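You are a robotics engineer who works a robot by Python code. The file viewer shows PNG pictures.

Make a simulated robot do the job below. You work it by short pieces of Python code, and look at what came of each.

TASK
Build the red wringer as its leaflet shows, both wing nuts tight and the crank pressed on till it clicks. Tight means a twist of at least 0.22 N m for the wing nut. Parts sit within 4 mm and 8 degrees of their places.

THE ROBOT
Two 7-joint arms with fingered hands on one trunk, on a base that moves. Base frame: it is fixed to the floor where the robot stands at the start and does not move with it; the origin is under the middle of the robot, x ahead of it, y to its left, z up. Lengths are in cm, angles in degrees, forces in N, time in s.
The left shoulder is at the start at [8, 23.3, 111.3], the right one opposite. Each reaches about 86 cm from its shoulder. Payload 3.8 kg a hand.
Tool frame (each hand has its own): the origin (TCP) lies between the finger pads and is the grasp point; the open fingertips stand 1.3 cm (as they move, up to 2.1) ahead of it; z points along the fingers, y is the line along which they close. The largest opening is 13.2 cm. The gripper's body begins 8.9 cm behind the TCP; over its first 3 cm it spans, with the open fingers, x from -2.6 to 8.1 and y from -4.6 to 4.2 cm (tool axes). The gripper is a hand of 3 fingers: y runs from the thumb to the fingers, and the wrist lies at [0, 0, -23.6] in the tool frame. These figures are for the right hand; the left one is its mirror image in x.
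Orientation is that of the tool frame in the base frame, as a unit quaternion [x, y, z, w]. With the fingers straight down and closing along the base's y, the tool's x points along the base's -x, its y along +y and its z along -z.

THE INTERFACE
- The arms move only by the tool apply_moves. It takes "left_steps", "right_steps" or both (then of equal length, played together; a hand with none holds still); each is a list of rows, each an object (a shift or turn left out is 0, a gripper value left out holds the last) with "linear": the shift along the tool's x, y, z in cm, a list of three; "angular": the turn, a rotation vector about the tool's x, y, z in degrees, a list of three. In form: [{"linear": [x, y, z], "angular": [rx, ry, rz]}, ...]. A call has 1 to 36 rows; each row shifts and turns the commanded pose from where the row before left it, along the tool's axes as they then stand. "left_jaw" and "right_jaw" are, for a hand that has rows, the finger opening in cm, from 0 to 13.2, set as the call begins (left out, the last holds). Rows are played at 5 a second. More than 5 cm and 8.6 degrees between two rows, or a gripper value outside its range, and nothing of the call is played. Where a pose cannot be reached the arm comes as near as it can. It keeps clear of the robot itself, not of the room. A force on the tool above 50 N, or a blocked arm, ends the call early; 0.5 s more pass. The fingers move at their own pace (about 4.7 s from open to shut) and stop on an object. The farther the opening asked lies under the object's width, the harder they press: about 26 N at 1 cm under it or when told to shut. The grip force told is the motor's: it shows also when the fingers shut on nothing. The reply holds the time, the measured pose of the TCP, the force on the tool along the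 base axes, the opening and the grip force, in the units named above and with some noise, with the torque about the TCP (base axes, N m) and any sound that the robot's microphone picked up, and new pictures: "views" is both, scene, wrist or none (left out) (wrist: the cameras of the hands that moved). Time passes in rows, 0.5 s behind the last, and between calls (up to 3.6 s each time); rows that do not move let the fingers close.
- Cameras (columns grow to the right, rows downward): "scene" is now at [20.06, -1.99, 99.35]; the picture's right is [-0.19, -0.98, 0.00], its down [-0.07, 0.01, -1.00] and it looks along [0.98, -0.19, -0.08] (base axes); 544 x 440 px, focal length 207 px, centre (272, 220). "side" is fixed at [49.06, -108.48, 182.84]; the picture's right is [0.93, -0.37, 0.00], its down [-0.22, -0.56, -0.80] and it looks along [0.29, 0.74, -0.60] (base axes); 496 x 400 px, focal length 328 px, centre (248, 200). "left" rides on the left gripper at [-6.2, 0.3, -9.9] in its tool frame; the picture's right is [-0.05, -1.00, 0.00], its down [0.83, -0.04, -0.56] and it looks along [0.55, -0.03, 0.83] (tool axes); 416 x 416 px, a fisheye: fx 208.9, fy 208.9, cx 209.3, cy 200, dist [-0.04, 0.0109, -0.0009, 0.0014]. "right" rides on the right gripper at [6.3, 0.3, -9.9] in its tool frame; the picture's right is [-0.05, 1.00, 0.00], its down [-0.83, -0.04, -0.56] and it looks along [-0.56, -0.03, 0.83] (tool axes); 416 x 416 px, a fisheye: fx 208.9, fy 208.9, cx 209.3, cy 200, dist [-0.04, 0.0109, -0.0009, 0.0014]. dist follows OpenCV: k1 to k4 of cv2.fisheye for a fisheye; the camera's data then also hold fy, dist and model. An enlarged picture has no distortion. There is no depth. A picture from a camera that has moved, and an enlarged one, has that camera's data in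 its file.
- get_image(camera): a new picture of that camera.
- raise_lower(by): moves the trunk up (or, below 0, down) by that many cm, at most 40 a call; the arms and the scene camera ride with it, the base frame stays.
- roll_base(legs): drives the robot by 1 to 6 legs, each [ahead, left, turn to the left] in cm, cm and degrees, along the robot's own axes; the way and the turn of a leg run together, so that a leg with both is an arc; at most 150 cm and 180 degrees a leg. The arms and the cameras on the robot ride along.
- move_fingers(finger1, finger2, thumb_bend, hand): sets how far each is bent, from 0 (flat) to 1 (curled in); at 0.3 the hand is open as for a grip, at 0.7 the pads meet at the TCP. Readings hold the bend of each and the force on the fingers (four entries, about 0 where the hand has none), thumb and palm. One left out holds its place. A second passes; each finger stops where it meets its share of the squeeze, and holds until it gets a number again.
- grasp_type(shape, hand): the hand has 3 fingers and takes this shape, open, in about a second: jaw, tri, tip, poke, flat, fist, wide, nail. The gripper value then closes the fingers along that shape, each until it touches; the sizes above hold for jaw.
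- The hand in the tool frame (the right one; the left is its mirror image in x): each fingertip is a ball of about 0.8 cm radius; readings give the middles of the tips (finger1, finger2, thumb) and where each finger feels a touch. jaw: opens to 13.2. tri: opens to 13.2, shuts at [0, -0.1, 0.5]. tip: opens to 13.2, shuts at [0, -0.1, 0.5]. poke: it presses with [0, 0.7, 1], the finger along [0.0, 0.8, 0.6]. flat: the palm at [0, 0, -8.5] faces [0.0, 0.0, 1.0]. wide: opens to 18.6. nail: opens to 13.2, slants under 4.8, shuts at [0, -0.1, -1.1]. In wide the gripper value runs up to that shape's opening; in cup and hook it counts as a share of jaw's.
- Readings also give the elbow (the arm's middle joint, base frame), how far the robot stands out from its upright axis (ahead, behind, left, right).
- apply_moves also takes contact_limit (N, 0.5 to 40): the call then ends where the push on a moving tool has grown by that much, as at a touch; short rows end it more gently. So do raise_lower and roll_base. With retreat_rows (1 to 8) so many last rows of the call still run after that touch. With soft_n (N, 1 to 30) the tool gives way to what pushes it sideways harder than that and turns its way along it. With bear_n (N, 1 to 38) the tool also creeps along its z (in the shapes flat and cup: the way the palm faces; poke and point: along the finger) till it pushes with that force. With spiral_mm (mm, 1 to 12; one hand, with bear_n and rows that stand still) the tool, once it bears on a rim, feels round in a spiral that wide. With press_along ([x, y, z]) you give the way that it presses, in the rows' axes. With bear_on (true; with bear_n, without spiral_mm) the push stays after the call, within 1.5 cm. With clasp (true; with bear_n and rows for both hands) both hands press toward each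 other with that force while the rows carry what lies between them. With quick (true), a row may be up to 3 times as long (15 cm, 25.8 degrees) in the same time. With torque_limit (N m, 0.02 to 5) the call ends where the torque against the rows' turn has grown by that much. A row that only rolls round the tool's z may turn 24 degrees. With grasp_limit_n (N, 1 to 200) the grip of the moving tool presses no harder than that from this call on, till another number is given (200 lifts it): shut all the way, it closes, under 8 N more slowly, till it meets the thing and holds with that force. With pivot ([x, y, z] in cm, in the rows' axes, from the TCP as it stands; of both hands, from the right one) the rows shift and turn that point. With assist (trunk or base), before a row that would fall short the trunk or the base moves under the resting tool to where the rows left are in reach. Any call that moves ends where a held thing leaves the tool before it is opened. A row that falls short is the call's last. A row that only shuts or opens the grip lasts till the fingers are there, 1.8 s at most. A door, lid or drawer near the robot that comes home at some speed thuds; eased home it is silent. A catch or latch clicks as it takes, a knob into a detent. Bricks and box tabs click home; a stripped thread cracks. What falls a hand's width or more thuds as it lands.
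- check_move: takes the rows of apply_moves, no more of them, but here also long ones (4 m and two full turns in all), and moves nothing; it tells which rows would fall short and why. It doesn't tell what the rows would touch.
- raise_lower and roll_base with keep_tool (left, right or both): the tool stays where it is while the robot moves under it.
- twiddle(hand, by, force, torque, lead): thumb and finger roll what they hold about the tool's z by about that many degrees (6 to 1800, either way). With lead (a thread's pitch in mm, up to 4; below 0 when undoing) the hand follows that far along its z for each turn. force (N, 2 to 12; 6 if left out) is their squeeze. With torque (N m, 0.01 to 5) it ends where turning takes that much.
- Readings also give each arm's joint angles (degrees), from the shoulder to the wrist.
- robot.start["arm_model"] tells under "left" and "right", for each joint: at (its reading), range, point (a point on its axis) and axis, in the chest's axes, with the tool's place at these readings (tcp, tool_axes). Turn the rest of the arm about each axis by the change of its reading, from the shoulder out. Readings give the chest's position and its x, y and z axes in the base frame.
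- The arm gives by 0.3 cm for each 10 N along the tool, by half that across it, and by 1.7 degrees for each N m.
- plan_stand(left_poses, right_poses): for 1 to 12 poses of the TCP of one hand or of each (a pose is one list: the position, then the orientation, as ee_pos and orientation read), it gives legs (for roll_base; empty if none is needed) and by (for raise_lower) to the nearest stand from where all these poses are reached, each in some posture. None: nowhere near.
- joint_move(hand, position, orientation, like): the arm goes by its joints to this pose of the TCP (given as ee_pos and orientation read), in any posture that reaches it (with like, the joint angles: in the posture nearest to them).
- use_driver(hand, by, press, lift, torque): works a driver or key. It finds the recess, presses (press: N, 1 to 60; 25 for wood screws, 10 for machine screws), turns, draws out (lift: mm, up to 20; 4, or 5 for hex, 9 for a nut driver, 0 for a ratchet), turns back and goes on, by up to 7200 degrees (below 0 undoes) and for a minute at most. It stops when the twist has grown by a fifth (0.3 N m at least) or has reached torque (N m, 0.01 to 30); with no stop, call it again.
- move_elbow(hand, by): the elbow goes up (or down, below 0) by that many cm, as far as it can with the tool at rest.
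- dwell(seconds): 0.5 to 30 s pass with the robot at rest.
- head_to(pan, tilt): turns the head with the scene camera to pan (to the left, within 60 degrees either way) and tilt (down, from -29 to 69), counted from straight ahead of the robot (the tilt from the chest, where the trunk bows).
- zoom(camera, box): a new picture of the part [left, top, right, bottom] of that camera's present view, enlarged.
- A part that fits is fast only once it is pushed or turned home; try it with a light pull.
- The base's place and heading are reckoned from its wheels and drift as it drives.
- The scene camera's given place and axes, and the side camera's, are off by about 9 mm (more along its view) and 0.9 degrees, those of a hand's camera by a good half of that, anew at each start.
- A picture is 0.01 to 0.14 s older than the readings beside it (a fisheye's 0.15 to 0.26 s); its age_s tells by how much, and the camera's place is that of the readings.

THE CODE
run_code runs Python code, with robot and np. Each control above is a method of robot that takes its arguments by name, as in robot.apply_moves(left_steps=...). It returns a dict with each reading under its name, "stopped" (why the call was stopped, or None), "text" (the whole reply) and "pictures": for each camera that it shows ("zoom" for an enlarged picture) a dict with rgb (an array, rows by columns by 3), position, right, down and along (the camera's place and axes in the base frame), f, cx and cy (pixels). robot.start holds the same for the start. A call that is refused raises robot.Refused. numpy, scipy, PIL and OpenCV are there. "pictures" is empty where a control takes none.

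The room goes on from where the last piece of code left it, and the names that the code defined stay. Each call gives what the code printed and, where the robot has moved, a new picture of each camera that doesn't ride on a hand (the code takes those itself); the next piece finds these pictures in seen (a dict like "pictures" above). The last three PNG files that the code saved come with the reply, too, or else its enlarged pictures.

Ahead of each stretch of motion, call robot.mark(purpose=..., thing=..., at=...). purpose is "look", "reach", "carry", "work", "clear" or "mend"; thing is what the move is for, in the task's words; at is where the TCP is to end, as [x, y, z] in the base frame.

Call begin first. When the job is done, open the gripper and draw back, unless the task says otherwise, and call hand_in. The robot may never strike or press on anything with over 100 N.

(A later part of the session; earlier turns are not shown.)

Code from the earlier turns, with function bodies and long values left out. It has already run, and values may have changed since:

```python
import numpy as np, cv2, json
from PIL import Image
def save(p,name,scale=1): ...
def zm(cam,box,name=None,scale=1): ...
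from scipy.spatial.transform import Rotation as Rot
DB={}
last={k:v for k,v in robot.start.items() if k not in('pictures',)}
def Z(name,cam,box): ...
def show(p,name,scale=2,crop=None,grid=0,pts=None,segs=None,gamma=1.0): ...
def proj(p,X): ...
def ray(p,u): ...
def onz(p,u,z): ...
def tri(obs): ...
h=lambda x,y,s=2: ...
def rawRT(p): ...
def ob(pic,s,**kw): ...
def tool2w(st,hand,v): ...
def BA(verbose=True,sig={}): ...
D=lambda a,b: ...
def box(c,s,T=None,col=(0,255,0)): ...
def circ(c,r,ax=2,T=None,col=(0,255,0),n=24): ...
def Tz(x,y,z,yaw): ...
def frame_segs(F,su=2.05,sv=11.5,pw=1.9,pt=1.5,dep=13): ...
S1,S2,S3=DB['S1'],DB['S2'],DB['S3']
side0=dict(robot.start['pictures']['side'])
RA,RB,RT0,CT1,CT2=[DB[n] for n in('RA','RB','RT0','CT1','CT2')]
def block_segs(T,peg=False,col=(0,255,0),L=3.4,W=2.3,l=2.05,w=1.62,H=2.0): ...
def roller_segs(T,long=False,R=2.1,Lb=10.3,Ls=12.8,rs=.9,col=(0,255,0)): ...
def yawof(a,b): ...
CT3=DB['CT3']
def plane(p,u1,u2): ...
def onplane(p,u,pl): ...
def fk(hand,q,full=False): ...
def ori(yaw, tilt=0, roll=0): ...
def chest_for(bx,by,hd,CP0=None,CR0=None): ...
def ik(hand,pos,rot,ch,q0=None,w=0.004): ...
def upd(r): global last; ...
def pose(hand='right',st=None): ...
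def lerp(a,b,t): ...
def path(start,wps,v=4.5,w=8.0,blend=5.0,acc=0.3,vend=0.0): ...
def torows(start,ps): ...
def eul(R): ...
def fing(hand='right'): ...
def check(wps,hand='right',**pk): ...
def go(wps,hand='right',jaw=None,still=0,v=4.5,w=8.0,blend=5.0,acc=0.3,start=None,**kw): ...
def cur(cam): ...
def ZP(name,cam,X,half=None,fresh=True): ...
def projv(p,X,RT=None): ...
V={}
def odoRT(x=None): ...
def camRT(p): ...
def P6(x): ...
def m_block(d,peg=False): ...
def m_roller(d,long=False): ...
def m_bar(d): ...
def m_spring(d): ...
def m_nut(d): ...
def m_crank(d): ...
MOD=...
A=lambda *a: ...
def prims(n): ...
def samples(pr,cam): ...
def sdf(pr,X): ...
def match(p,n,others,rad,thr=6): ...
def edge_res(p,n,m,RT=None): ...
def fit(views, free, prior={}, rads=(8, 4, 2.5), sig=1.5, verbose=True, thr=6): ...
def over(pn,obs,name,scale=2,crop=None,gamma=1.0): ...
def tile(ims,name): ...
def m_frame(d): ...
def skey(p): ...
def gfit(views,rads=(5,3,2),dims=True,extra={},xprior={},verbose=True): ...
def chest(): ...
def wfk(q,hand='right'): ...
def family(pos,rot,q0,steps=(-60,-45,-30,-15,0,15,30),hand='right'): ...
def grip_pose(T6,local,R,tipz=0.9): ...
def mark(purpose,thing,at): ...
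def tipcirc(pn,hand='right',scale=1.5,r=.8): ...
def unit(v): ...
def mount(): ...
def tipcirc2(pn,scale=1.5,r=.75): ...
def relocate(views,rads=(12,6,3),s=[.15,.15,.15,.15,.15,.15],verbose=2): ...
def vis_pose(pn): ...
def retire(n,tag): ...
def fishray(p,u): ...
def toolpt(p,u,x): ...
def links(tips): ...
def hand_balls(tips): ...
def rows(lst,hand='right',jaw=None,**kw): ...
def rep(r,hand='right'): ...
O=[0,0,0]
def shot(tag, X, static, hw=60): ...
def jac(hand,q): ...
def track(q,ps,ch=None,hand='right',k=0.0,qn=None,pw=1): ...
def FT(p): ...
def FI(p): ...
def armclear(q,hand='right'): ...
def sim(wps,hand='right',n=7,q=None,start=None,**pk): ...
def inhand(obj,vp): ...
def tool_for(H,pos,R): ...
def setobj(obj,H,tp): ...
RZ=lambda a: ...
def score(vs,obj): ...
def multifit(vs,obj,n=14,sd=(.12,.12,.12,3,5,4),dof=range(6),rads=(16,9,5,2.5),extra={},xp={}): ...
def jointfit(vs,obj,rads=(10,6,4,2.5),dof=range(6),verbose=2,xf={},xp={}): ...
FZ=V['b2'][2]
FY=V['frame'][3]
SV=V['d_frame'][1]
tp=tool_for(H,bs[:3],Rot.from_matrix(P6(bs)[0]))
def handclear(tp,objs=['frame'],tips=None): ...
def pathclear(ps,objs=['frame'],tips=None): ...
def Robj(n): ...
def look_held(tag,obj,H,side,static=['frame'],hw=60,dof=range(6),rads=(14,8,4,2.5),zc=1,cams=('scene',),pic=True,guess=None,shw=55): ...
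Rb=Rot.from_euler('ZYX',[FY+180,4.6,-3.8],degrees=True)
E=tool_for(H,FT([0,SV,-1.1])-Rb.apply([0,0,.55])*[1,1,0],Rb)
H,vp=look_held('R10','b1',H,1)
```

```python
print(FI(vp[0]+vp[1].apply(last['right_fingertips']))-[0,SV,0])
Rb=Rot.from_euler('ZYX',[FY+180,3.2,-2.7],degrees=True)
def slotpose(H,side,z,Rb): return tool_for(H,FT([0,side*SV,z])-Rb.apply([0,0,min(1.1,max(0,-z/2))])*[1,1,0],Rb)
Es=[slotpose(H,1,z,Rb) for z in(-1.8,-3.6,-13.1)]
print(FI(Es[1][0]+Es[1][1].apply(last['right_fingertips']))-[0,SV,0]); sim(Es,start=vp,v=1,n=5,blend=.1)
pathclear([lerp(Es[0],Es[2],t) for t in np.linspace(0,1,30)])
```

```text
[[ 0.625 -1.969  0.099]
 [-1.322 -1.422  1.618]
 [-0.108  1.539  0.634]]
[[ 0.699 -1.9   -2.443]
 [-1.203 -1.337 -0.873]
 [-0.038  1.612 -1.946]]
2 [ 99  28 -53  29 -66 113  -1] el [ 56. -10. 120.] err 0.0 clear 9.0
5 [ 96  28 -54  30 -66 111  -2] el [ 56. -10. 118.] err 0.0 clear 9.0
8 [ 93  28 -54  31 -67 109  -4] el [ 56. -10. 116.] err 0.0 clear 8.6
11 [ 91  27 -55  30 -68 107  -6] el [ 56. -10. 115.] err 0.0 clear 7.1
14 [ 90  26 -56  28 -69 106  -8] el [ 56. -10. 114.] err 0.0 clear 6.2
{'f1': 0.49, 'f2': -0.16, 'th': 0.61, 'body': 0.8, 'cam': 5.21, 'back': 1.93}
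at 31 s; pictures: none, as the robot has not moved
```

```python
def slotpose(H,side,z,Rb,hc=None): return tool_for(H,FT([0,side*SV,z])-Rb.apply([0,0,min(1.1,max(0,-z/2)) if hc is None else hc])*[1,1,0],Rb)
RB_=lambda p,r,y=180:Rot.from_euler('ZYX',[FY+y,p,r],degrees=True)
Es=[slotpose(H,1,-1.6,RB_(4.6,-4.0),.9),slotpose(H,1,-2.3,RB_(4.6,-6.8),1.25),slotpose(H,1,-3.8,RB_(4.6,-6.8),1.25)]
print(FI(Es[1][0]+Es[1][1].apply(last['right_fingertips']))-[0,SV,0])
r=go(Es,start=vp,v=.4,w=1.5,acc=.6,still=2,contact_limit=5,blend=.2); fing()
H2,vp=look_held('R11','b1',H,1)
```

```text
[[ 0.72  -1.879 -1.269]
 [-1.223 -1.437  0.289]
 [-0.049  1.585 -0.542]]
t=33.2 pos=[ 64.14  14.81 105.94] ytr=[151.5  40.7   3.6] F=[-0.2, -2.4, -2.3] T=[-0.04, 0.03, -0.03] w=1.96 gf=12.2 q=[ 96  31 -52  36 -66 110   0] el=[ 56. -11. 119.]
   > right_touch: [[1.08, 1.13, 0.5], [-0.98, 1.07, 0.94], [0.04, -1.1, 0.37]]
   > stopped in row 7 (right hand): the force on the tool changed by as much as was asked; the commanded pose now lies on the row's line, as far along as the tool got
   tips [[1.26, 1.74, 0.47], [-1.22, 1.41, 0.4], [0.04, -1.73, 0.22]] bend [0.65, 0.67, 0.64] ff [8.3, 5.2, 0.0, 0.1, 8.6, 0.0]
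scores [array([39, 43]), array([27, 39])] in frame [ 0.077 11.567 -3.02 ] ang -0.35 [ 2.378 -3.256] 
 vis-read [-0.163 -0.041 -0.163] dH [0.004 0.048 0.003] [-1.981 -1.564  2.523]
at 33 s; pictures: scene, side, a.png
```

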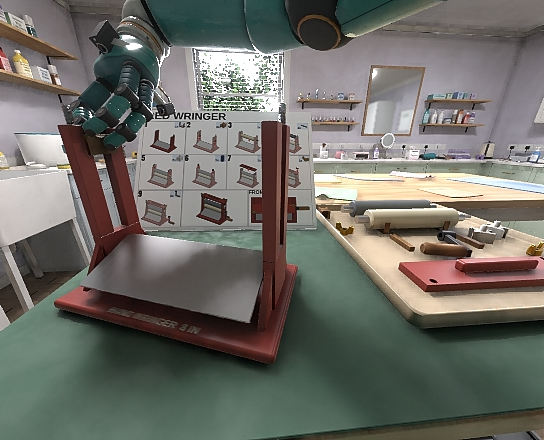

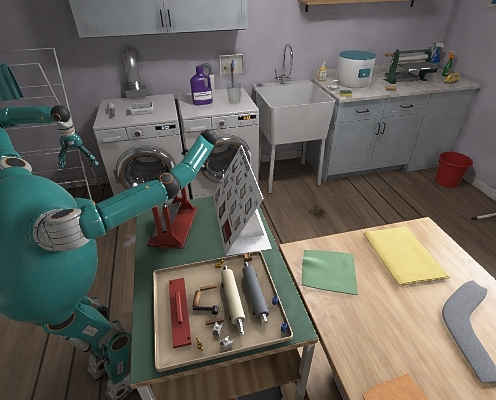

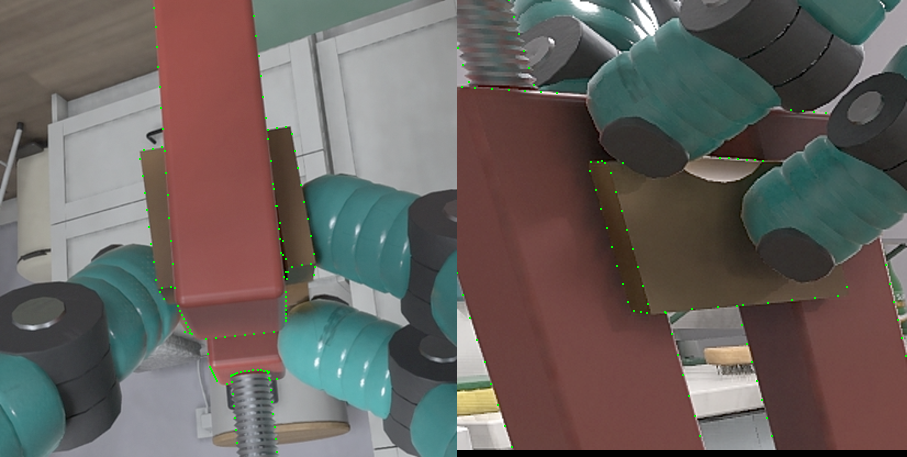

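```python
def fvec(d): return P6(V['frame'])[0]@np.array(d,float)
mark('carry','brown bearing block',vp[0]+[0,0,-10.1])
WP=[(vp[0]+fvec([-.02,-.1,-.2]),vp[1],.1),(vp[0]+fvec([-.02,-.1,-7]),vp[1])]
r=go(WP,start=vp,v=.5,acc=.5,still=2,contact_limit=10); fing()
print(armclear(last['right_joint angles']))
H2,vp=look_held('R12','b1',H2,1)
show(ZP('tmp','scene',FT([2,-SV,4]),80),'b.png',1.2)
```

```text
t=37.0 pos=[64.06 14.98 99.46] ytr=[151.6  40.5   3.3] F=[0.7, 0.4, 5.6] T=[-0.01, 0.05, -0.06] w=1.98 gf=12.2 q=[ 90  31 -54  39 -67 104  -3] el=[ 57. -12. 115.]
   > left_mean force: [-0.18, 0.08, 0.2]
   > right_mean force: [0.36, -0.6, 4.72]
   > right_touch: [[1.14, 1.1, 0.37], [-0.96, 1.16, 0.84], [0.11, -1.25, 0.45]]
   tips [[1.18, 1.61, 0.53], [-1.22, 1.41, 0.4], [0.04, -1.73, 0.22]] bend [0.65, 0.67, 0.64] ff [7.8, 6.7, 0.0, 0.1, 10.5, 0.1]
8.585956323192308
scores [array([36, 41]), array([23, 33])] in frame [ 0.054 11.547 -9.51 ] ang 0.09 [ 2.81  -3.243] 
 vis-read [-0.146 -0.232 -0.204] dH [-0.011 -0.009 -0.029] [-0.644  0.141 -0.057]
at 37 s; pictures: scene, side, a.png, b.png
```

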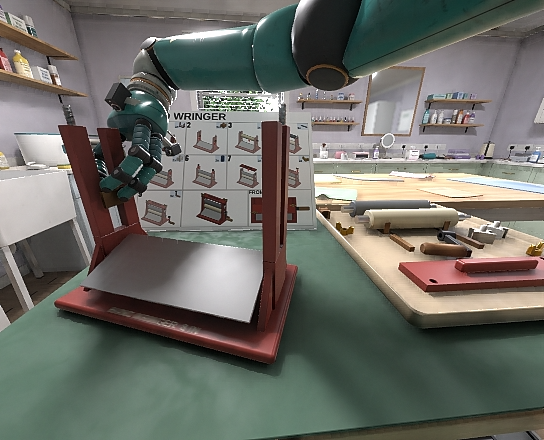

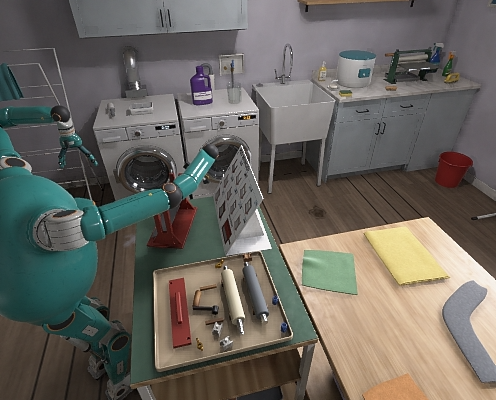

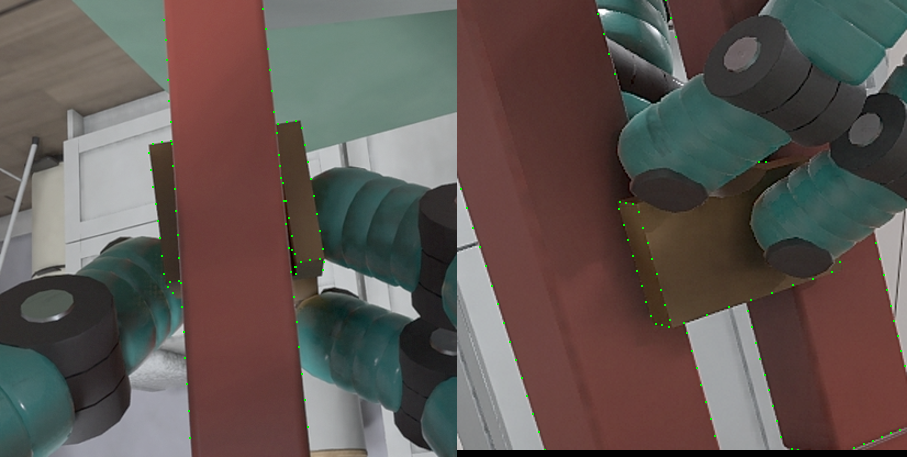

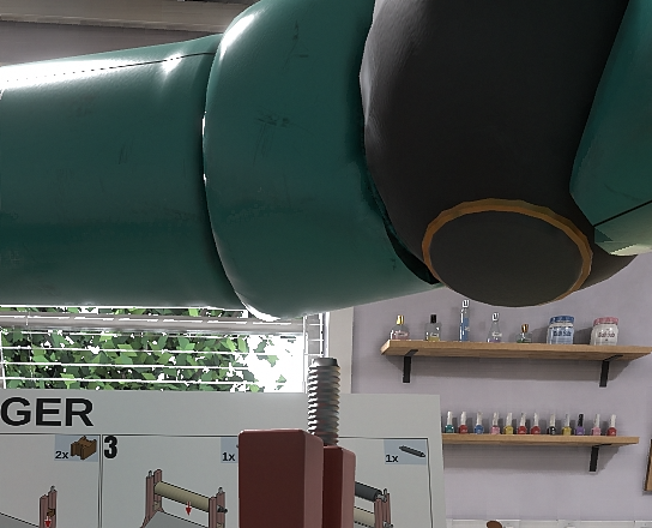

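```python
r=go([(vp[0]+[0,0,-3.6],vp[1])],start=vp,v=.5,acc=.4,still=1,contact_limit=6); fing()
H2,vp=look_held('R13','b1',H2,1)
pl=plane(CT3,h(100,112),h(757,633))
rim=np.array([onplane(RA,h(*u,2.5),pl) for u in[(790,0),(655,540),(548,920)]]+[onplane(S1,h(*u),pl) for u in[(0,236),(400,160),(780,85)]]); print(rim)
p=DB['R2b']; print([onz(p,(180+(x-624)/3,130+y/3),88.15) for x,y in[(1112,0),(918,385),(850,545),(1137,0),(940,395),(624,520)]])
side0['state']=DB['SF']['state']
LBR=tri([(S1,h(430,128)),(DB['RA'],h(741,550,2.5))]); LTR=tri([(side0,(264,198.5)),(DB['CF2'],h(752,153))]); print(LBR,LTR,V['b2'],V['grey'])
```

```text
t=39.2 pos=[64.02 14.97 95.95] ytr=[151.4  40.5   3.2] F=[1.8, -0.6, 6.2] T=[-0.06, 0.14, -0.03] w=1.82 gf=12.3 q=[ 88  30 -54  37 -68 102  -6] el=[ 56. -12. 114.]
   > right_touch: [[1.16, 1.16, 0.47], [-0.79, 1.17, 0.93], [0.06, -1.1, 0.42]]
   tips [[1.18, 1.61, 0.53], [-1.22, 1.41, 0.4], [0.01, -1.8, 0.33]] bend [0.65, 0.67, 0.64] ff [8.0, 8.1, 0.0, 0.0, 10.5, 0.1]
scores [array([37, 41]), array([19, 28])] in frame [  0.029  11.531 -13.009] ang 0.75 [ 3.807 -3.18 ] 
 vis-read [-0.096 -0.203 -0.136] dH [0.021 0.038 0.06 ] [-0.435  1.077 -0.335]
[[ 56.928 -20.782  88.191]
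 [ 70.684 -22.619  88.348]
 [ 83.63  -24.564  88.327]
 [ 59.02  -21.168  88.132]
 [ 71.71  -22.959  88.202]
 [ 84.241 -24.656  88.326]]
[array([ 72.746, -22.917,  88.15 ]), array([ 81.219, -24.332,  88.15 ]), array([ 85.095, -24.786,  88.15 ]), array([ 72.589, -22.552,  88.15 ]), array([ 81.274, -23.941,  88.15 ]), array([ 86.135, -28.59 ,  88.15 ])]
(array([ 73.484, -20.434,  86.44 ]), [0.034675871422739694, 0.03467587142277023]) (array([ 88.566, -22.949, 112.38 ]), [0.028506321900919916, 0.028506321900934762]) [ 80.774 -25.738  86.437 -11.122   0.      0.   ] [ 76.947 -42.395  89.004  -8.016   0.      0.   ]
at 39 s; pictures: scene, side, a.png
```

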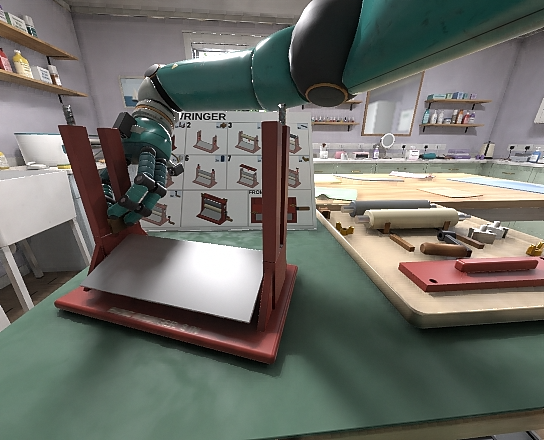

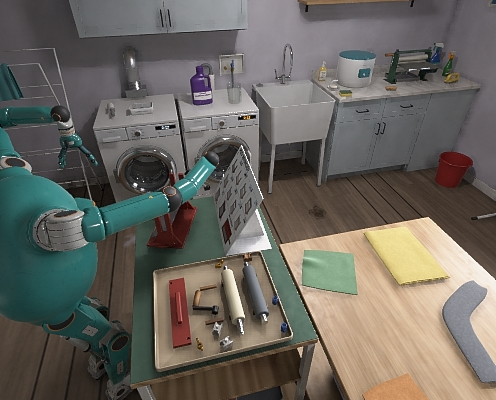

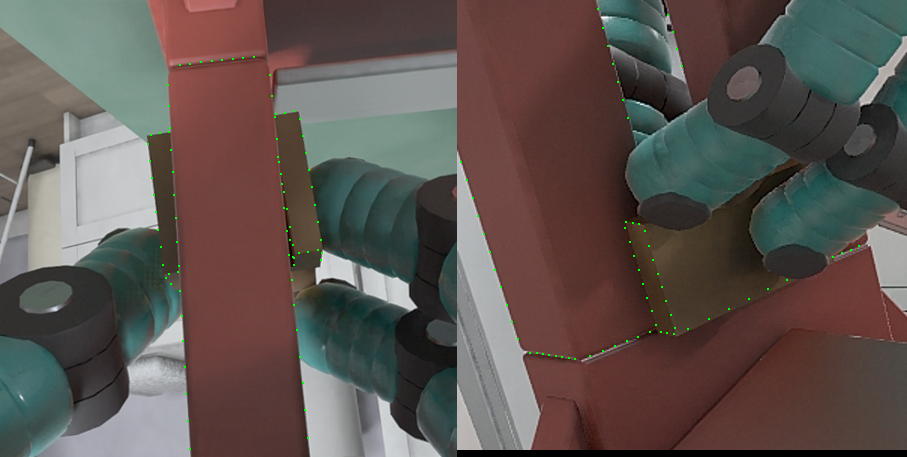

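```python
V['tray']=A(86.63,-25.0,FZ,-8.03,0,0); Rt,tt=P6(V['tray'])
print((onz(S3,h(700,727),88.2)-tt)@Rt,(onz(DB['SB'],h(194,400),88.2)-tt)@Rt)
V['d_tray']=A(40.0,37.0,1.78,.4)
def m_tray(d):
    a,b,H,t=d; return [('box',[-a/2,-b/2,-.2],[a+2*t,b+2*t,.4],0,0),('box',[-a/2,t/2,H/2],[a,t,H],0,0),('box',[-a/2,-b-t/2,H/2],[a,t,H],0,0),('box',[t/2,-b/2,H/2],[t,b,H],0,0),('box',[-a-t/2,-b/2,H/2],[t,b,H],0,0)]
V['d_tray'][1]=-((onz(S3,h(700,727),88.2)-tt)@Rt)[1]; V['d_tray'][0]=-((onz(DB['SB'],h(194,400),88.2)-tt)@Rt)[0]
MOD['tray']=(m_tray,'d_tray'); V['leaf']=A(73.48,-20.43,86.44,-9.4,-59.5,0); V['d_leaf']=A(30.1,43); MOD['leaf']=(lambda d:[('box',[d[0]/2,d[1]/2,-.15],[d[0],d[1],.3],0,0)],'d_leaf')
def jawtips(w): return [[1.2,w/2+.77,.48],[-1.2,w/2+.77,.48],[0,-w/2-.92,.38]]
BY=V['b2'][3]
GA=grip_pose(V['b2'],[0.2,0.05,2.15],ori(BY,0,13),.47)
GB=grip_pose(V['b2'],[1.7,-2.5,2.15],ori(BY,0,13),.47)
GC=grip_pose(V['b2'],[1.55,-2.5,1.55],ori(BY,24,0),.47)
ob_=['tray','leaf','grey','n1','cream']
for g,w in((GA,3.0),(GB,3.0),(GC,3.0)):
    print(handclear(g,ob_,jawtips(w))); R,t=P6(V['b2']); print((g[0]+g[1].apply(jawtips(w))-t)@R)
pathclear([lerp(GA,GB,t) for t in np.linspace(0,1,9)],ob_,jawtips(2.3))
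PGA=(GA[0]+RZ(BY).apply([-.2,-.6,3.2]),GA[1])
s=vp
WP=[(s[0]+fvec([5,0,5.5]),s[1],3),(FT([7,6,4]),ori(135,22),6),((72,-18,110),ori(55,0,0),10),((78,-30,101),ori(0,0,10),5),PGA]
ps=path(s,WP); pathclear(ps,['frame','leaf','grey','cream'],jawtips(3.0)); q=sim(WP,start=s); check(WP)
```

```text
[ -4.848 -37.407   1.763] [-41.306 -18.108   1.763]
{'f1': (0.14, 'tray'), 'f2': (0.1, 'tray'), 'th': (0.09, 'grey'), 'body': (1.75, 'leaf'), 'cam': (4.85, 'leaf'), 'back': (4.07, 'leaf')}
[[-1.     2.264  2.651]
 [ 1.4    2.264  2.651]
 [ 0.2   -2.328  1.693]]
{'f1': (1.25, 'tray'), 'f2': (1.37, 'tray'), 'th': (0.08, 'grey'), 'body': (4.29, 'leaf'), 'cam': (6.31, 'grey'), 'back': (4.8, 'cream')}
[[ 0.5   -0.286  2.651]
 [ 2.9   -0.286  2.651]
 [ 1.7   -4.878  1.693]]
{'f1': (-0.07, 'tray'), 'f2': (0.74, 'tray'), 'th': (-0.42, 'grey'), 'body': (2.08, 'leaf'), 'cam': (3.39, 'cream'), 'back': (4.62, 'leaf')}
[[ 0.458 -0.23   1.053]
 [ 2.65  -0.23   2.029]
 [ 1.513 -4.92   1.632]]
{'f1': (-0.01, 'tray'), 'f2': (-0.01, 'tray'), 'th': (0.18, 'grey'), 'body': (1.75, 'leaf'), 'cam': (4.85, 'leaf'), 'back': (4.07, 'leaf')}
{'f1': (0.17, 'leaf'), 'f2': (0.82, 'frame'), 'th': (0.81, 'frame'), 'body': (1.52, 'frame'), 'cam': (4.22, 'leaf'), 'back': (3.2, 'frame')}
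3 [ 94  41 -53  48 -69 105   5] el [ 58. -17. 119.] err 0.0 clear 9.0
7 [ 94  62 -54  78 -72 101  41] el [ 57. -28. 123.] err 0.0 clear 9.0
10 [ 92  73 -55  85 -73 101  61] el [ 56. -34. 124.] err 0.0 clear 9.0
14 [ 90  83 -58  88 -76 102  83] el [ 53. -39. 125.] err 0.0 clear 9.0
17 [ 86  88 -60  84 -77  99  96] el [ 51. -41. 125.] err 0.0 clear 9.0
21 [ 77  92 -63  74 -72  89 111] el [ 50. -43. 123.] err 0.0 clear 9.0
25 [ 70  85 -66  68 -71  74 124] el [ 52. -42. 119.] err 0.0 clear 9.0
26 rows: every row is in reach
right fingertips at the last pose, as now bent (base frame): [[80.0, -24.5, 91.8], [82.3, -25.2, 91.9], [80.5, -28.0, 91.2]]
at 39 s; pictures: scene, side
```

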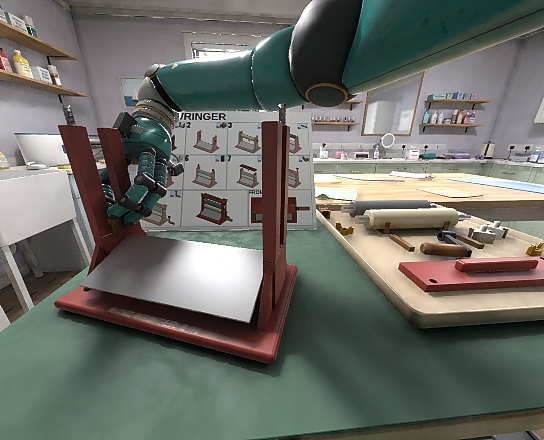

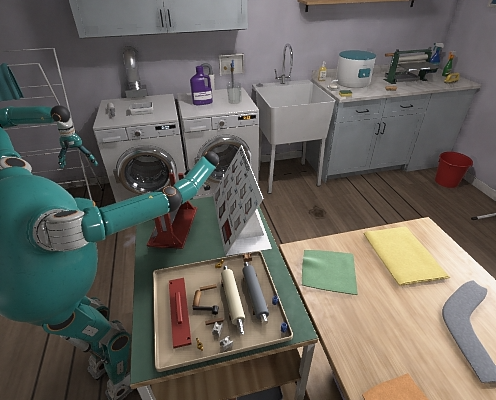

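```python
V['d_tray'][:2]=[41.3,37.4]
mc=lambda g,w,o=ob_:min(v[0] for v in handclear(g,o,jawtips(w)).values())
res=[]
for du in(2,2.6,3.2):
    for dv in(-2.3,-2.7,-3.1):
        for dy in(-10,0,10,20):
            g=grip_pose(V['b2'],[du,dv,1.55],ori(BY+dy,24,0),.47); V['tray'][2]-=1; V['d_tray'][2]+=1; res.append((mc(g,2.9),du,dv,dy)); V['tray'][2]+=1; V['d_tray'][2]-=1
print(sorted(res)[::-1][:6])
for ro in(8,11,14):
    for dy in(0,6):
        g=grip_pose(V['b2'],[0.25,0.05,2.6-2.1*np.sin(np.radians(ro))],ori(BY+dy,0,ro),.47); print(ro,dy,{k:v for k,v in handclear(g,['leaf','grey'],jawtips(2.8)).items() if k in('f1','th','body')})
for off in([0,-.6,3.2],[.3,-1.2,3.0],[.5,-1.5,3.2]):
    g=grip_pose(V['b2'],A(0.25,0.05,2.2)+off,ori(BY,0,11),.47); print(off,handclear(g,['leaf','grey','b2'],jawtips(2.9)))
```

```text
[(1.04, 3.2, -3.1, 20), (1.01, 2.6, -3.1, 20), (0.68, 3.2, -2.7, 20), (0.66, 2.6, -2.7, 20), (0.65, 3.2, -3.1, 10), (0.61, 2, -2.7, 20)]
8 0 {'f1': (0.49, 'leaf'), 'th': (0.48, 'grey'), 'body': (0.9, 'leaf')}
8 6 {'f1': (0.4, 'leaf'), 'th': (0.71, 'grey'), 'body': (1.0, 'leaf')}
11 0 {'f1': (0.73, 'leaf'), 'th': (0.28, 'grey'), 'body': (1.41, 'leaf')}
11 6 {'f1': (0.61, 'leaf'), 'th': (0.53, 'grey'), 'body': (1.51, 'leaf')}
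14 0 {'f1': (0.92, 'leaf'), 'th': (0.07, 'grey'), 'body': (1.93, 'leaf')}
14 6 {'f1': (0.81, 'leaf'), 'th': (0.39, 'grey'), 'body': (2.02, 'leaf')}
[0, -0.6, 3.2] {'f1': (0.04, 'leaf'), 'f2': (1.47, 'leaf'), 'th': (1.57, 'grey'), 'body': (2.06, 'leaf'), 'cam': (5.76, 'leaf'), 'back': (4.67, 'leaf')}
[0.3, -1.2, 3.0] {'f1': (0.73, 'leaf'), 'f2': (2.13, 'leaf'), 'th': (1.27, 'grey'), 'body': (2.65, 'leaf'), 'cam': (6.13, 'leaf'), 'back': (4.8, 'b2')}
[0.5, -1.5, 3.2] {'f1': (1.04, 'leaf'), 'f2': (2.39, 'leaf'), 'th': (1.45, 'grey'), 'body': (2.95, 'leaf'), 'cam': (6.39, 'leaf'), 'back': (4.8, 'b2')}
at 39 s; pictures: none, as the robot has not moved
```

```python
GA=grip_pose(V['b2'],[0.2,0.05,2.25],ori(BY,0,10),.47)
PGA=grip_pose(V['b2'],[0.45,-1.1,5.0],ori(BY,0,10),.47)
WP=[(s[0]+fvec([5,0,5.5]),s[1],3),(FT([7,6,4]),ori(135,22),6),((72,-18,110),ori(55,0,0),10),((78.5,-31,101),ori(0,0,9),5),PGA]
pathclear(path(s,WP),['frame','leaf','grey','cream'],jawtips(3.0))
mark('clear','brown bearing block',WP[0][0])
r=rows([O],jaw=3.0)
mark('reach','second brown bearing block',GA[0])
r=go(WP,start=s,still=1,acc=.25); fing()
V['b1']=A(*FT([0,SV,-13.17]),FY,0,0)
ZP('C14','scene',V['b1'][:3]+[0,0,1]); fit({'C14':['b1','-frame']},{'b1':range(6)},{'b1':(V['b1'].copy(),[.05,.05,.3,2,2,2])}); print(FI(V['b1'][:3]))
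def look_at(tag,obj,static,dof=[0,1,3],hw=60,zc=1,pic=True,extra=[],scene=False):
    X=V[obj][:3]+[0,0,zc]; ZP(tag,'right',X,hw); vs={tag:static+['-'+obj]}
    ZP(tag+'w','right',X,115,False); vs[tag+'w']=vs[tag]
    for i,P_ in enumerate(extra): ZP(tag+'x%d'%i,'right',P_,50,False); vs[tag+'x%d'%i]=vs[tag]
    relocate(vs,(14,8,4,2.5),verbose=0); old=V[obj].copy()
    ov={tag:[obj]+['-'+o for o in static]}
    if scene: ZP(tag+'c','scene',X); ov[tag+'c']=ov[tag]
    fit(ov,{obj:dof},{obj:(old,[.5,.5,.5,5,5,5])},(12,6,3),verbose=0); vp=vis_pose(tag)
    print(obj,V[obj],'moved',V[obj]-old,'score',np.round(score(ov,obj)).astype(int),'vis-read',vp[0]-pose()[0],eul(vp[1])-eul(pose()[1]))
    if pic: tile([over(tag,[obj]+static,None,1.1,gamma=.8),over(tag+('c' if scene else 'w'),[obj]+static,None,1.05,gamma=.8)],'a.png')
    return vp
vp=look_at('R14','b2',['grey','cream','n1'],extra=[V['n1'][:3]])
```

```text
{'f1': (0.59, 'leaf'), 'f2': (0.82, 'frame'), 'th': (0.81, 'frame'), 'body': (1.52, 'frame'), 'cam': (4.21, 'leaf'), 'back': (3.2, 'frame')}
t=40.9 pos=[64.03 14.96 95.97] ytr=[151.6  40.5   3.3] F=[-0.8, -0.5, 0.9] T=[0.01, -0.01, 0.0] w=2.83 gf=0.1 q=[ 88  30 -55  38 -68 102  -6] el=[ 56. -12. 114.]
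   > left_mean force: [-0.15, 0.13, -0.02]
   > right_mean force: [0.16, 0.02, 0.58]
t=47.0 pos=[ 81.16 -26.96  91.78] ytr=[-11.3  -0.    9.8] F=[-0.3, -0.5, -1.2] T=[0.04, 0.01, 0.0] w=2.91 gf=0.0 q=[ 69  83 -64  66 -75  76 125] el=[ 52. -41. 118.]
   tips [[1.22, 2.24, 0.61], [-1.27, 2.26, 0.47], [-0.04, -2.33, 0.36]] bend [0.61, 0.61, 0.61] ff [0.1, 0.1, 0.1, 0.0, 0.0, 0.1]
edges 58 median px 0.13
  b1 [ 63.926  14.836  93.538 -27.343   0.027   0.018] +- [0.04 0.02 0.02 0.35 0.29 0.49]
[  0.025  11.458 -13.154]
b2 [ 80.782 -25.748  86.437 -11.072   0.      0.   ] moved [ 0.009 -0.01   0.     0.05   0.     0.   ] score [ 93 118] vis-read [-0.149 -0.114  0.038] [ 0.425 -0.034  0.014]
at 47 s; pictures: scene, side, a.png
```

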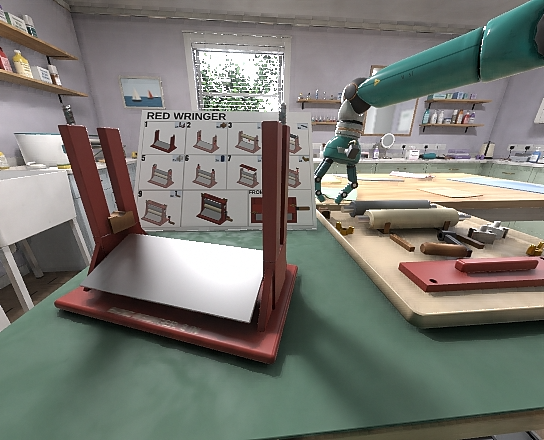

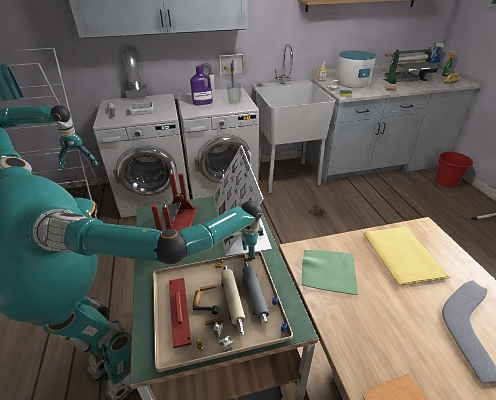

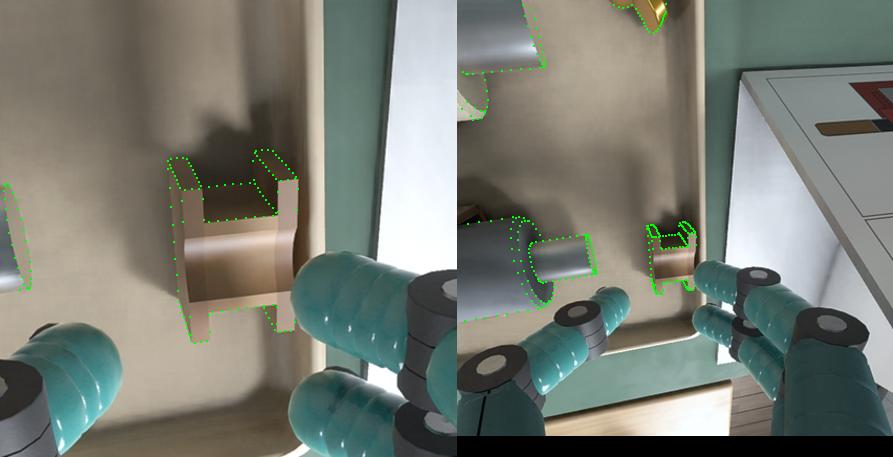

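```python
g0=grip_pose(V['b2'],[0.15,0.05,3.4],ori(BY,0,10),.47); GA=grip_pose(V['b2'],[0.15,0.05,2.18],ori(BY,0,10),.47)
r=go([(*g0,.6),GA],start=vp,v=.5,acc=.35,still=1,contact_limit=2.5); fing()
vp=look_at('R15','b2',['grey','cream','n1'],scene=True)
R,t=P6(V['b2']); print((vp[0]+vp[1].apply(last['right_fingertips'])-t)@R)
```

```text
t=49.2 pos=[ 81.12 -25.65  89.07] ytr=[-11.2  -0.    9.8] F=[-0.8, 0.9, 0.3] T=[0.0, 0.0, 0.05] w=2.9 gf=0.0 q=[ 69  81 -67  67 -75  72 126] el=[ 53. -40. 118.]
   tips [[1.22, 2.24, 0.61], [-1.27, 2.26, 0.47], [-0.04, -2.33, 0.36]] bend [0.61, 0.61, 0.61] ff [0.1, 0.2, 0.0, 0.0, 0.0, 0.1]
b2 [ 80.78  -25.747  86.437 -11.091   0.      0.   ] moved [-0.003  0.001  0.    -0.018  0.     0.   ] score [156 228] vis-read [-0.119  0.079 -0.077] [-0.027 -0.02   0.112]
[[-1.033  2.529  2.341]
 [ 1.457  2.52   2.48 ]
 [ 0.218 -2.018  1.8  ]]
at 49 s; pictures: scene, side, a.png
```

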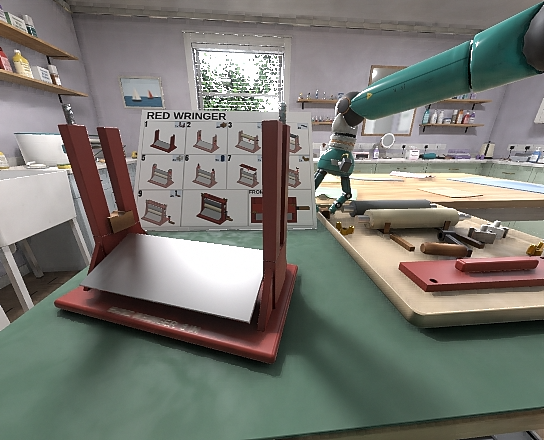

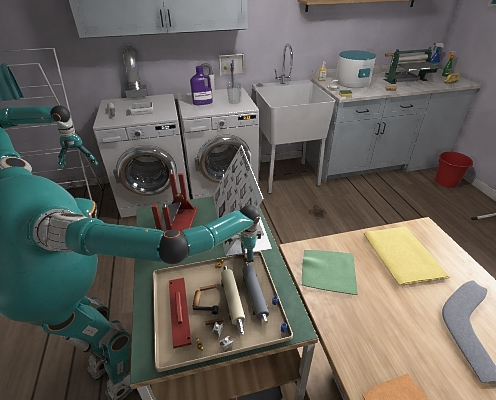

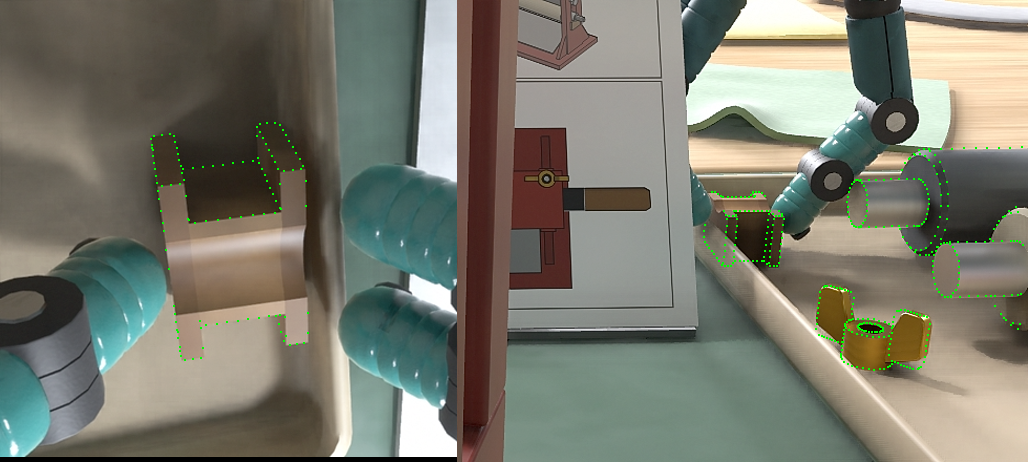

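```python
V['rim']=V['tray'].copy(); V['d_rim']=A(1.75,.4); MOD['rim']=(lambda d:[('box',[-11,d[1]/2,d[0]-3],[18,d[1],6],.15,1)],'d_rim')
fit({'R15':['rim','-b2'],'R14':['rim','-b2'],'R15c':['rim','-b2','-leaf'],'C2a':['rim','-leaf'],'R2b':['rim'],'S1':['rim','-b2']},{'rim':[1],'d_rim':[0,1]},{'d_rim':(A(1.75,.4),.2)},(8,5,3))
tile([over('R15',['rim','-b2'],None,1),over('R15c',['rim','-leaf'],None,1),over('S1',['rim','-b2'],None,1)],'a.png')
```

```text
edges 239 median px 0.33
  rim [ 86.63  -24.989  86.437  -8.03    0.      0.   ] +- [0.01]
  d_rim [1.765 0.374] +- [0.01 0.01]
at 49 s; pictures: a.png
```

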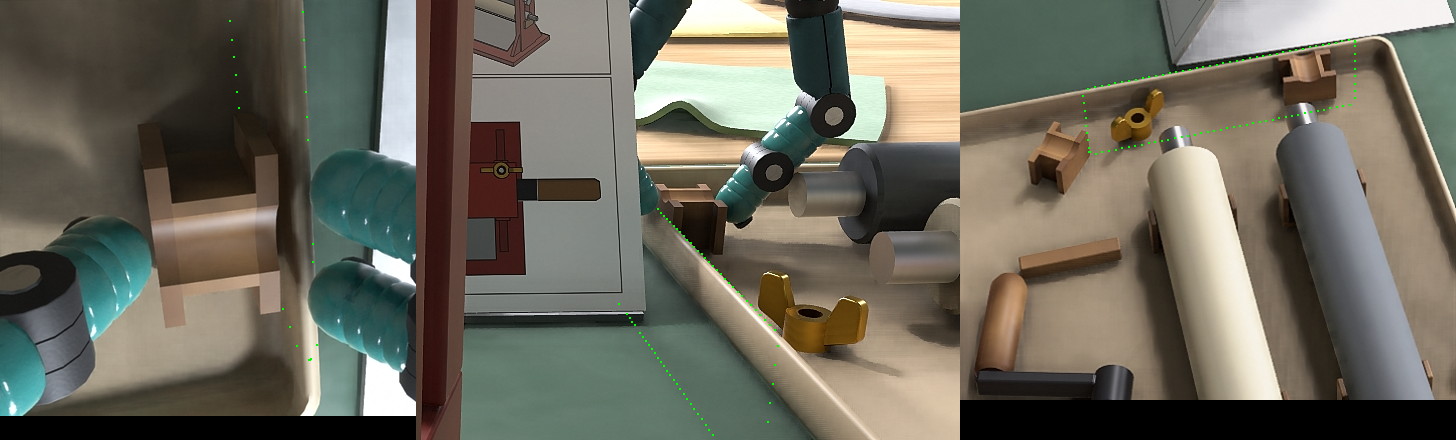

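```python
Rb0,tb0=P6(V['b2']); Rb0=Rot.from_matrix(Rb0)
h0=(vp[0]+Rb0.apply([0,-.5,.3]),vp[1]); Hd=inhand('b2',h0)
WP=[(vp[0]+Rb0.apply([0,-.2,.3]),vp[1],.1),(*h0,.1)]; xy=np.zeros(3)
for i in range(1,9):
    t=i/8; a=np.radians(27+22*(t-1/16)); xy=xy+3.8/8*A(np.sin(a),-np.cos(a),0)
    g=tool_for(Hd,tb0+Rb0.apply(xy)+[0,0,-np.interp(t,[.5,1],[0,.7])],RZ(22*t)*Rb0); WP.append((*g,.2))
    c=handclear(g,['tray','grey','leaf'],jawtips(2.5)); print(xy,c['f1'],c['f2'],c['th'])
B2E=A(*(tb0+Rb0.apply(xy)),BY+22,0,0)
GC=grip_pose(B2E,[0,0.05,1.55],ori(BY+22,24,0),.47); print(handclear(GC,ob_,jawtips(3.0)))
```

```text
[ 0.226 -0.418  0.   ] (0.17, 'tray') (0.17, 'tray') (0.39, 'grey')
[ 0.471 -0.825  0.   ] (0.36, 'tray') (0.3, 'tray') (0.55, 'grey')
[ 0.736 -1.219  0.   ] (0.67, 'tray') (0.51, 'tray') (0.82, 'grey')
[ 1.019 -1.6    0.   ] (1.04, 'tray') (0.77, 'tray') (1.07, 'grey')
[ 1.321 -1.967  0.   ] (1.32, 'tray') (0.95, 'tray') (1.13, 'tray')
[ 1.639 -2.32   0.   ] (1.58, 'tray') (1.13, 'tray') (0.96, 'tray')
[ 1.974 -2.656  0.   ] (1.41, 'tray') (1.29, 'tray') (0.78, 'tray')
[ 2.325 -2.976  0.   ] (1.23, 'tray') (1.23, 'tray') (0.61, 'tray')
{'f1': (0.25, 'tray'), 'f2': (1.01, 'tray'), 'th': (0.83, 'tray'), 'body': (3.42, 'leaf'), 'cam': (2.18, 'cream'), 'back': (4.8, 'cream')}
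at 49 s; pictures: none, as the robot has not moved
```

```python
retire('b2','0')
mark('work','second brown bearing block (slide it off the tray wall)',WP[-1][0])
r=go(WP,start=vp,jaw=2.55,v=.45,w=3,acc=.4,still=1,contact_limit=5); fing()
V['b2']=B2E.copy()
vp=look_at('R16','b2',['grey','cream','n1'],scene=True)
```

```text
t=52.0 pos=[ 82.23 -28.57  89.23] ytr=[ 5.7  0.3 10.3] F=[-0.3, 0.8, 1.4] T=[0.05, 0.02, -0.01] w=2.53 gf=0.1 q=[ 69  78 -65  54 -73  78 100] el=[ 53. -39. 117.]
   > right_touch: [[1.33, 1.82, 1.18], -, -]
   > stopped in row 11 (right hand): the force on the tool changed by as much as was asked; the commanded pose now lies on the row's line, as far along as the tool got
   tips [[1.17, 2.02, 0.57], [-1.15, 2.06, 0.44], [-0.02, -2.2, 0.43]] bend [0.63, 0.62, 0.63] ff [1.4, 0.0, 0.0, 0.0, 0.0, 0.0]
b2 [ 82.555 -29.088  86.437  12.711   0.      0.   ] moved [0.066 0.027 0.    1.833 0.    0.   ] score [ 49 210] vis-read [ 0.007  0.08  -0.184] [ 0.025 -0.037 -0.12 ]
at 52 s; pictures: scene, side, a.png
```

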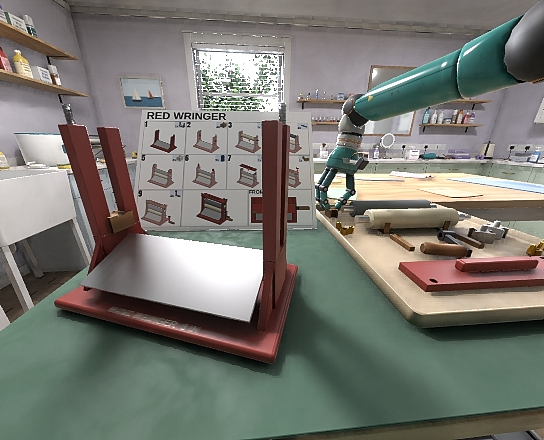

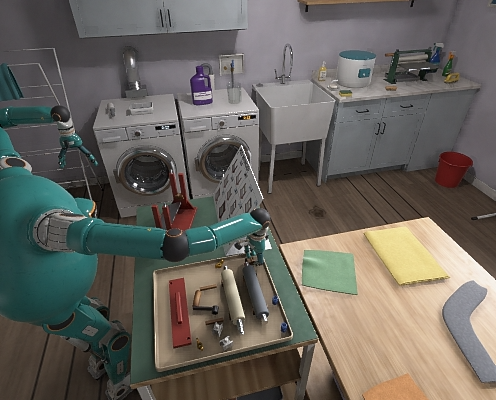

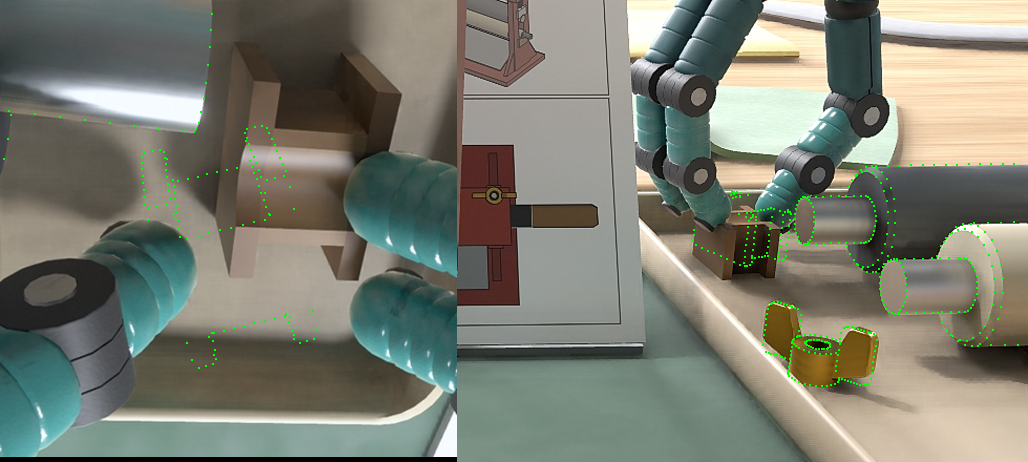

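```python
p=DB['R16']; c=[onz(p,h(x,y,1.1),FZ+2.2) for x,y in[(251,80),(401,93),(231,277)]]
V['b2'][:2]=((c[1]+c[2])/2)[:2]; d=c[2]-c[0]; V['b2'][3]=np.degrees(np.arctan2(d[1],d[0]))
vp=look_at('R16','b2',['grey','cream','n1'],scene=True)
print(Rb0.inv().apply(V['b2'][:3]-tb0)); R,t=P6(V['b2']); print((vp[0]+vp[1].apply(last['right_fingertips'])-t)@R)
for th in(0,10,24):
    g=grip_pose(V['b2'],[0.1,0.15,1.3+th*.01],ori(V['b2'][3],th,0),.47); print(th,handclear(g,ob_,jawtips(2.7)))
```

```text
b2 [ 80.934 -27.932  86.437  -5.405   0.      0.   ] moved [ 0.026  0.004  0.    -1.212  0.     0.   ] score [174 217] vis-read [ 0.01   0.077 -0.194] [-0.004 -0.037 -0.122]
[ 0.572 -2.114  0.   ]
[[-0.194  1.392  2.391]
 [ 2.079  1.851  2.536]
 [ 1.775 -2.482  1.787]]
0 {'f1': (-0.04, 'tray'), 'f2': (-0.11, 'tray'), 'th': (0.38, 'grey'), 'body': (1.58, 'leaf'), 'cam': (4.88, 'leaf'), 'back': (2.52, 'leaf')}
10 {'f1': (-0.13, 'tray'), 'f2': (0.08, 'tray'), 'th': (0.15, 'grey'), 'body': (1.61, 'leaf'), 'cam': (5.23, 'leaf'), 'back': (3.43, 'leaf')}
24 {'f1': (-0.25, 'tray'), 'f2': (0.35, 'tray'), 'th': (-0.28, 'grey'), 'body': (1.74, 'leaf'), 'cam': (3.42, 'cream'), 'back': (4.8, 'cream')}
at 52 s; pictures: a.png
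```

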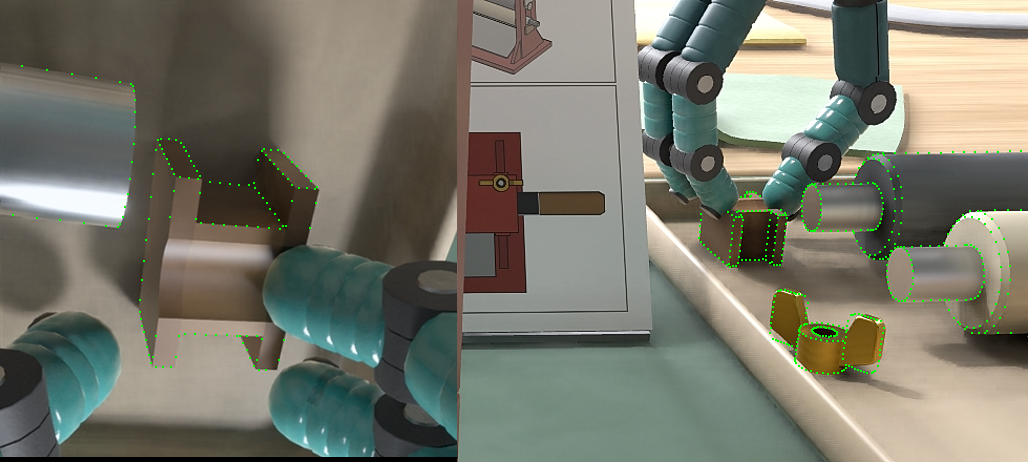

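```python
res=[]; R,t=P6(V['b2'])
for th in(0,5,10,14):
    for ro in(0,3,6):
        for du in(0,.15,.3):
            for dv in(0,.1):
                hh=1.95-1.2*np.sin(np.radians(th))-2*np.sin(np.radians(ro)); hh=min(hh,1.55+2*np.sin(np.radians(ro)))
                g=grip_pose(V['b2'],[du,dv,hh],ori(V['b2'][3],th,ro),.47); res.append((mc(g,2.75,['tray','grey','leaf']),th,ro,du,dv,round(float(hh),2)))
for th in(0,5,10,14): print(sorted([x for x in res if x[1]==th])[::-1][:3])
```

```text
[(0.34, 0, 3, 0.3, 0, 1.65), (0.33, 0, 6, 0.3, 0.1, 1.74), (0.33, 0, 3, 0.15, 0, 1.65)]
[(0.27, 5, 3, 0.3, 0.1, 1.65), (0.25, 5, 3, 0.3, 0, 1.65), (0.22, 5, 3, 0.15, 0.1, 1.65)]
[(0.11, 10, 3, 0.3, 0.1, 1.64), (0.07, 10, 0, 0.15, 0, 1.55), (0.07, 10, 0, 0, 0, 1.55)]
[(-0.0, 14, 0, 0.3, 0, 1.55), (0.0, 14, 0, 0.15, 0, 1.55), (-0.01, 14, 0, 0, 0, 1.55)]
at 52 s; pictures: none, as the robot has not moved
```

```python
y=V['b2'][3]
WP=[(*grip_pose(V['b2'],[1.0,0.03,2.35],ori(y,0,8),.47),.2),(*grip_pose(V['b2'],[.2,0.03,2.1],ori(y,0,4),.47),.3),grip_pose(V['b2'],[.15,0.02,1.55],ori(y,0,3),.47)]
mark('reach','second brown bearing block',WP[-1][0])
r=go(WP,start=vp,jaw=2.85,v=.4,w=4,acc=.5,still=1,contact_limit=4); fing()
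vp=look_at('R17','b2',['grey','cream','n1'],scene=True)
R,t=P6(V['b2']); print((vp[0]+vp[1].apply(last['right_fingertips'])-t)@R)
```

```text
t=53.9 pos=[ 81.23 -27.9   88.42] ytr=[-5.5  0.1  3. ] F=[-0.5, 1.1, 0.5] T=[-0.03, 0.0, -0.03] w=2.7 gf=0.1 q=[ 71  79 -69  64 -80  77 121] el=[ 54. -39. 118.]
   > right_touch: [-, -, [0.58, -4.53, -2.16]]
   tips [[1.23, 2.19, 0.48], [-1.16, 2.2, 0.58], [0.03, -2.3, 0.41]] bend [0.62, 0.62, 0.62] ff [0.0, 0.1, 0.1, 0.1, 0.9, 0.1]
b2 [ 80.851 -27.904  86.437  -5.381   0.      0.   ] moved [-0.083  0.028  0.     0.024  0.     0.   ] score [175 221] vis-read [-0.157 -0.011  0.003] [-0.147  0.022  0.019]
[[-0.997  2.232  1.619]
 [ 1.393  2.236  1.524]
 [ 0.182 -2.261  1.456]]
at 54 s; pictures: scene, side, a.png
```

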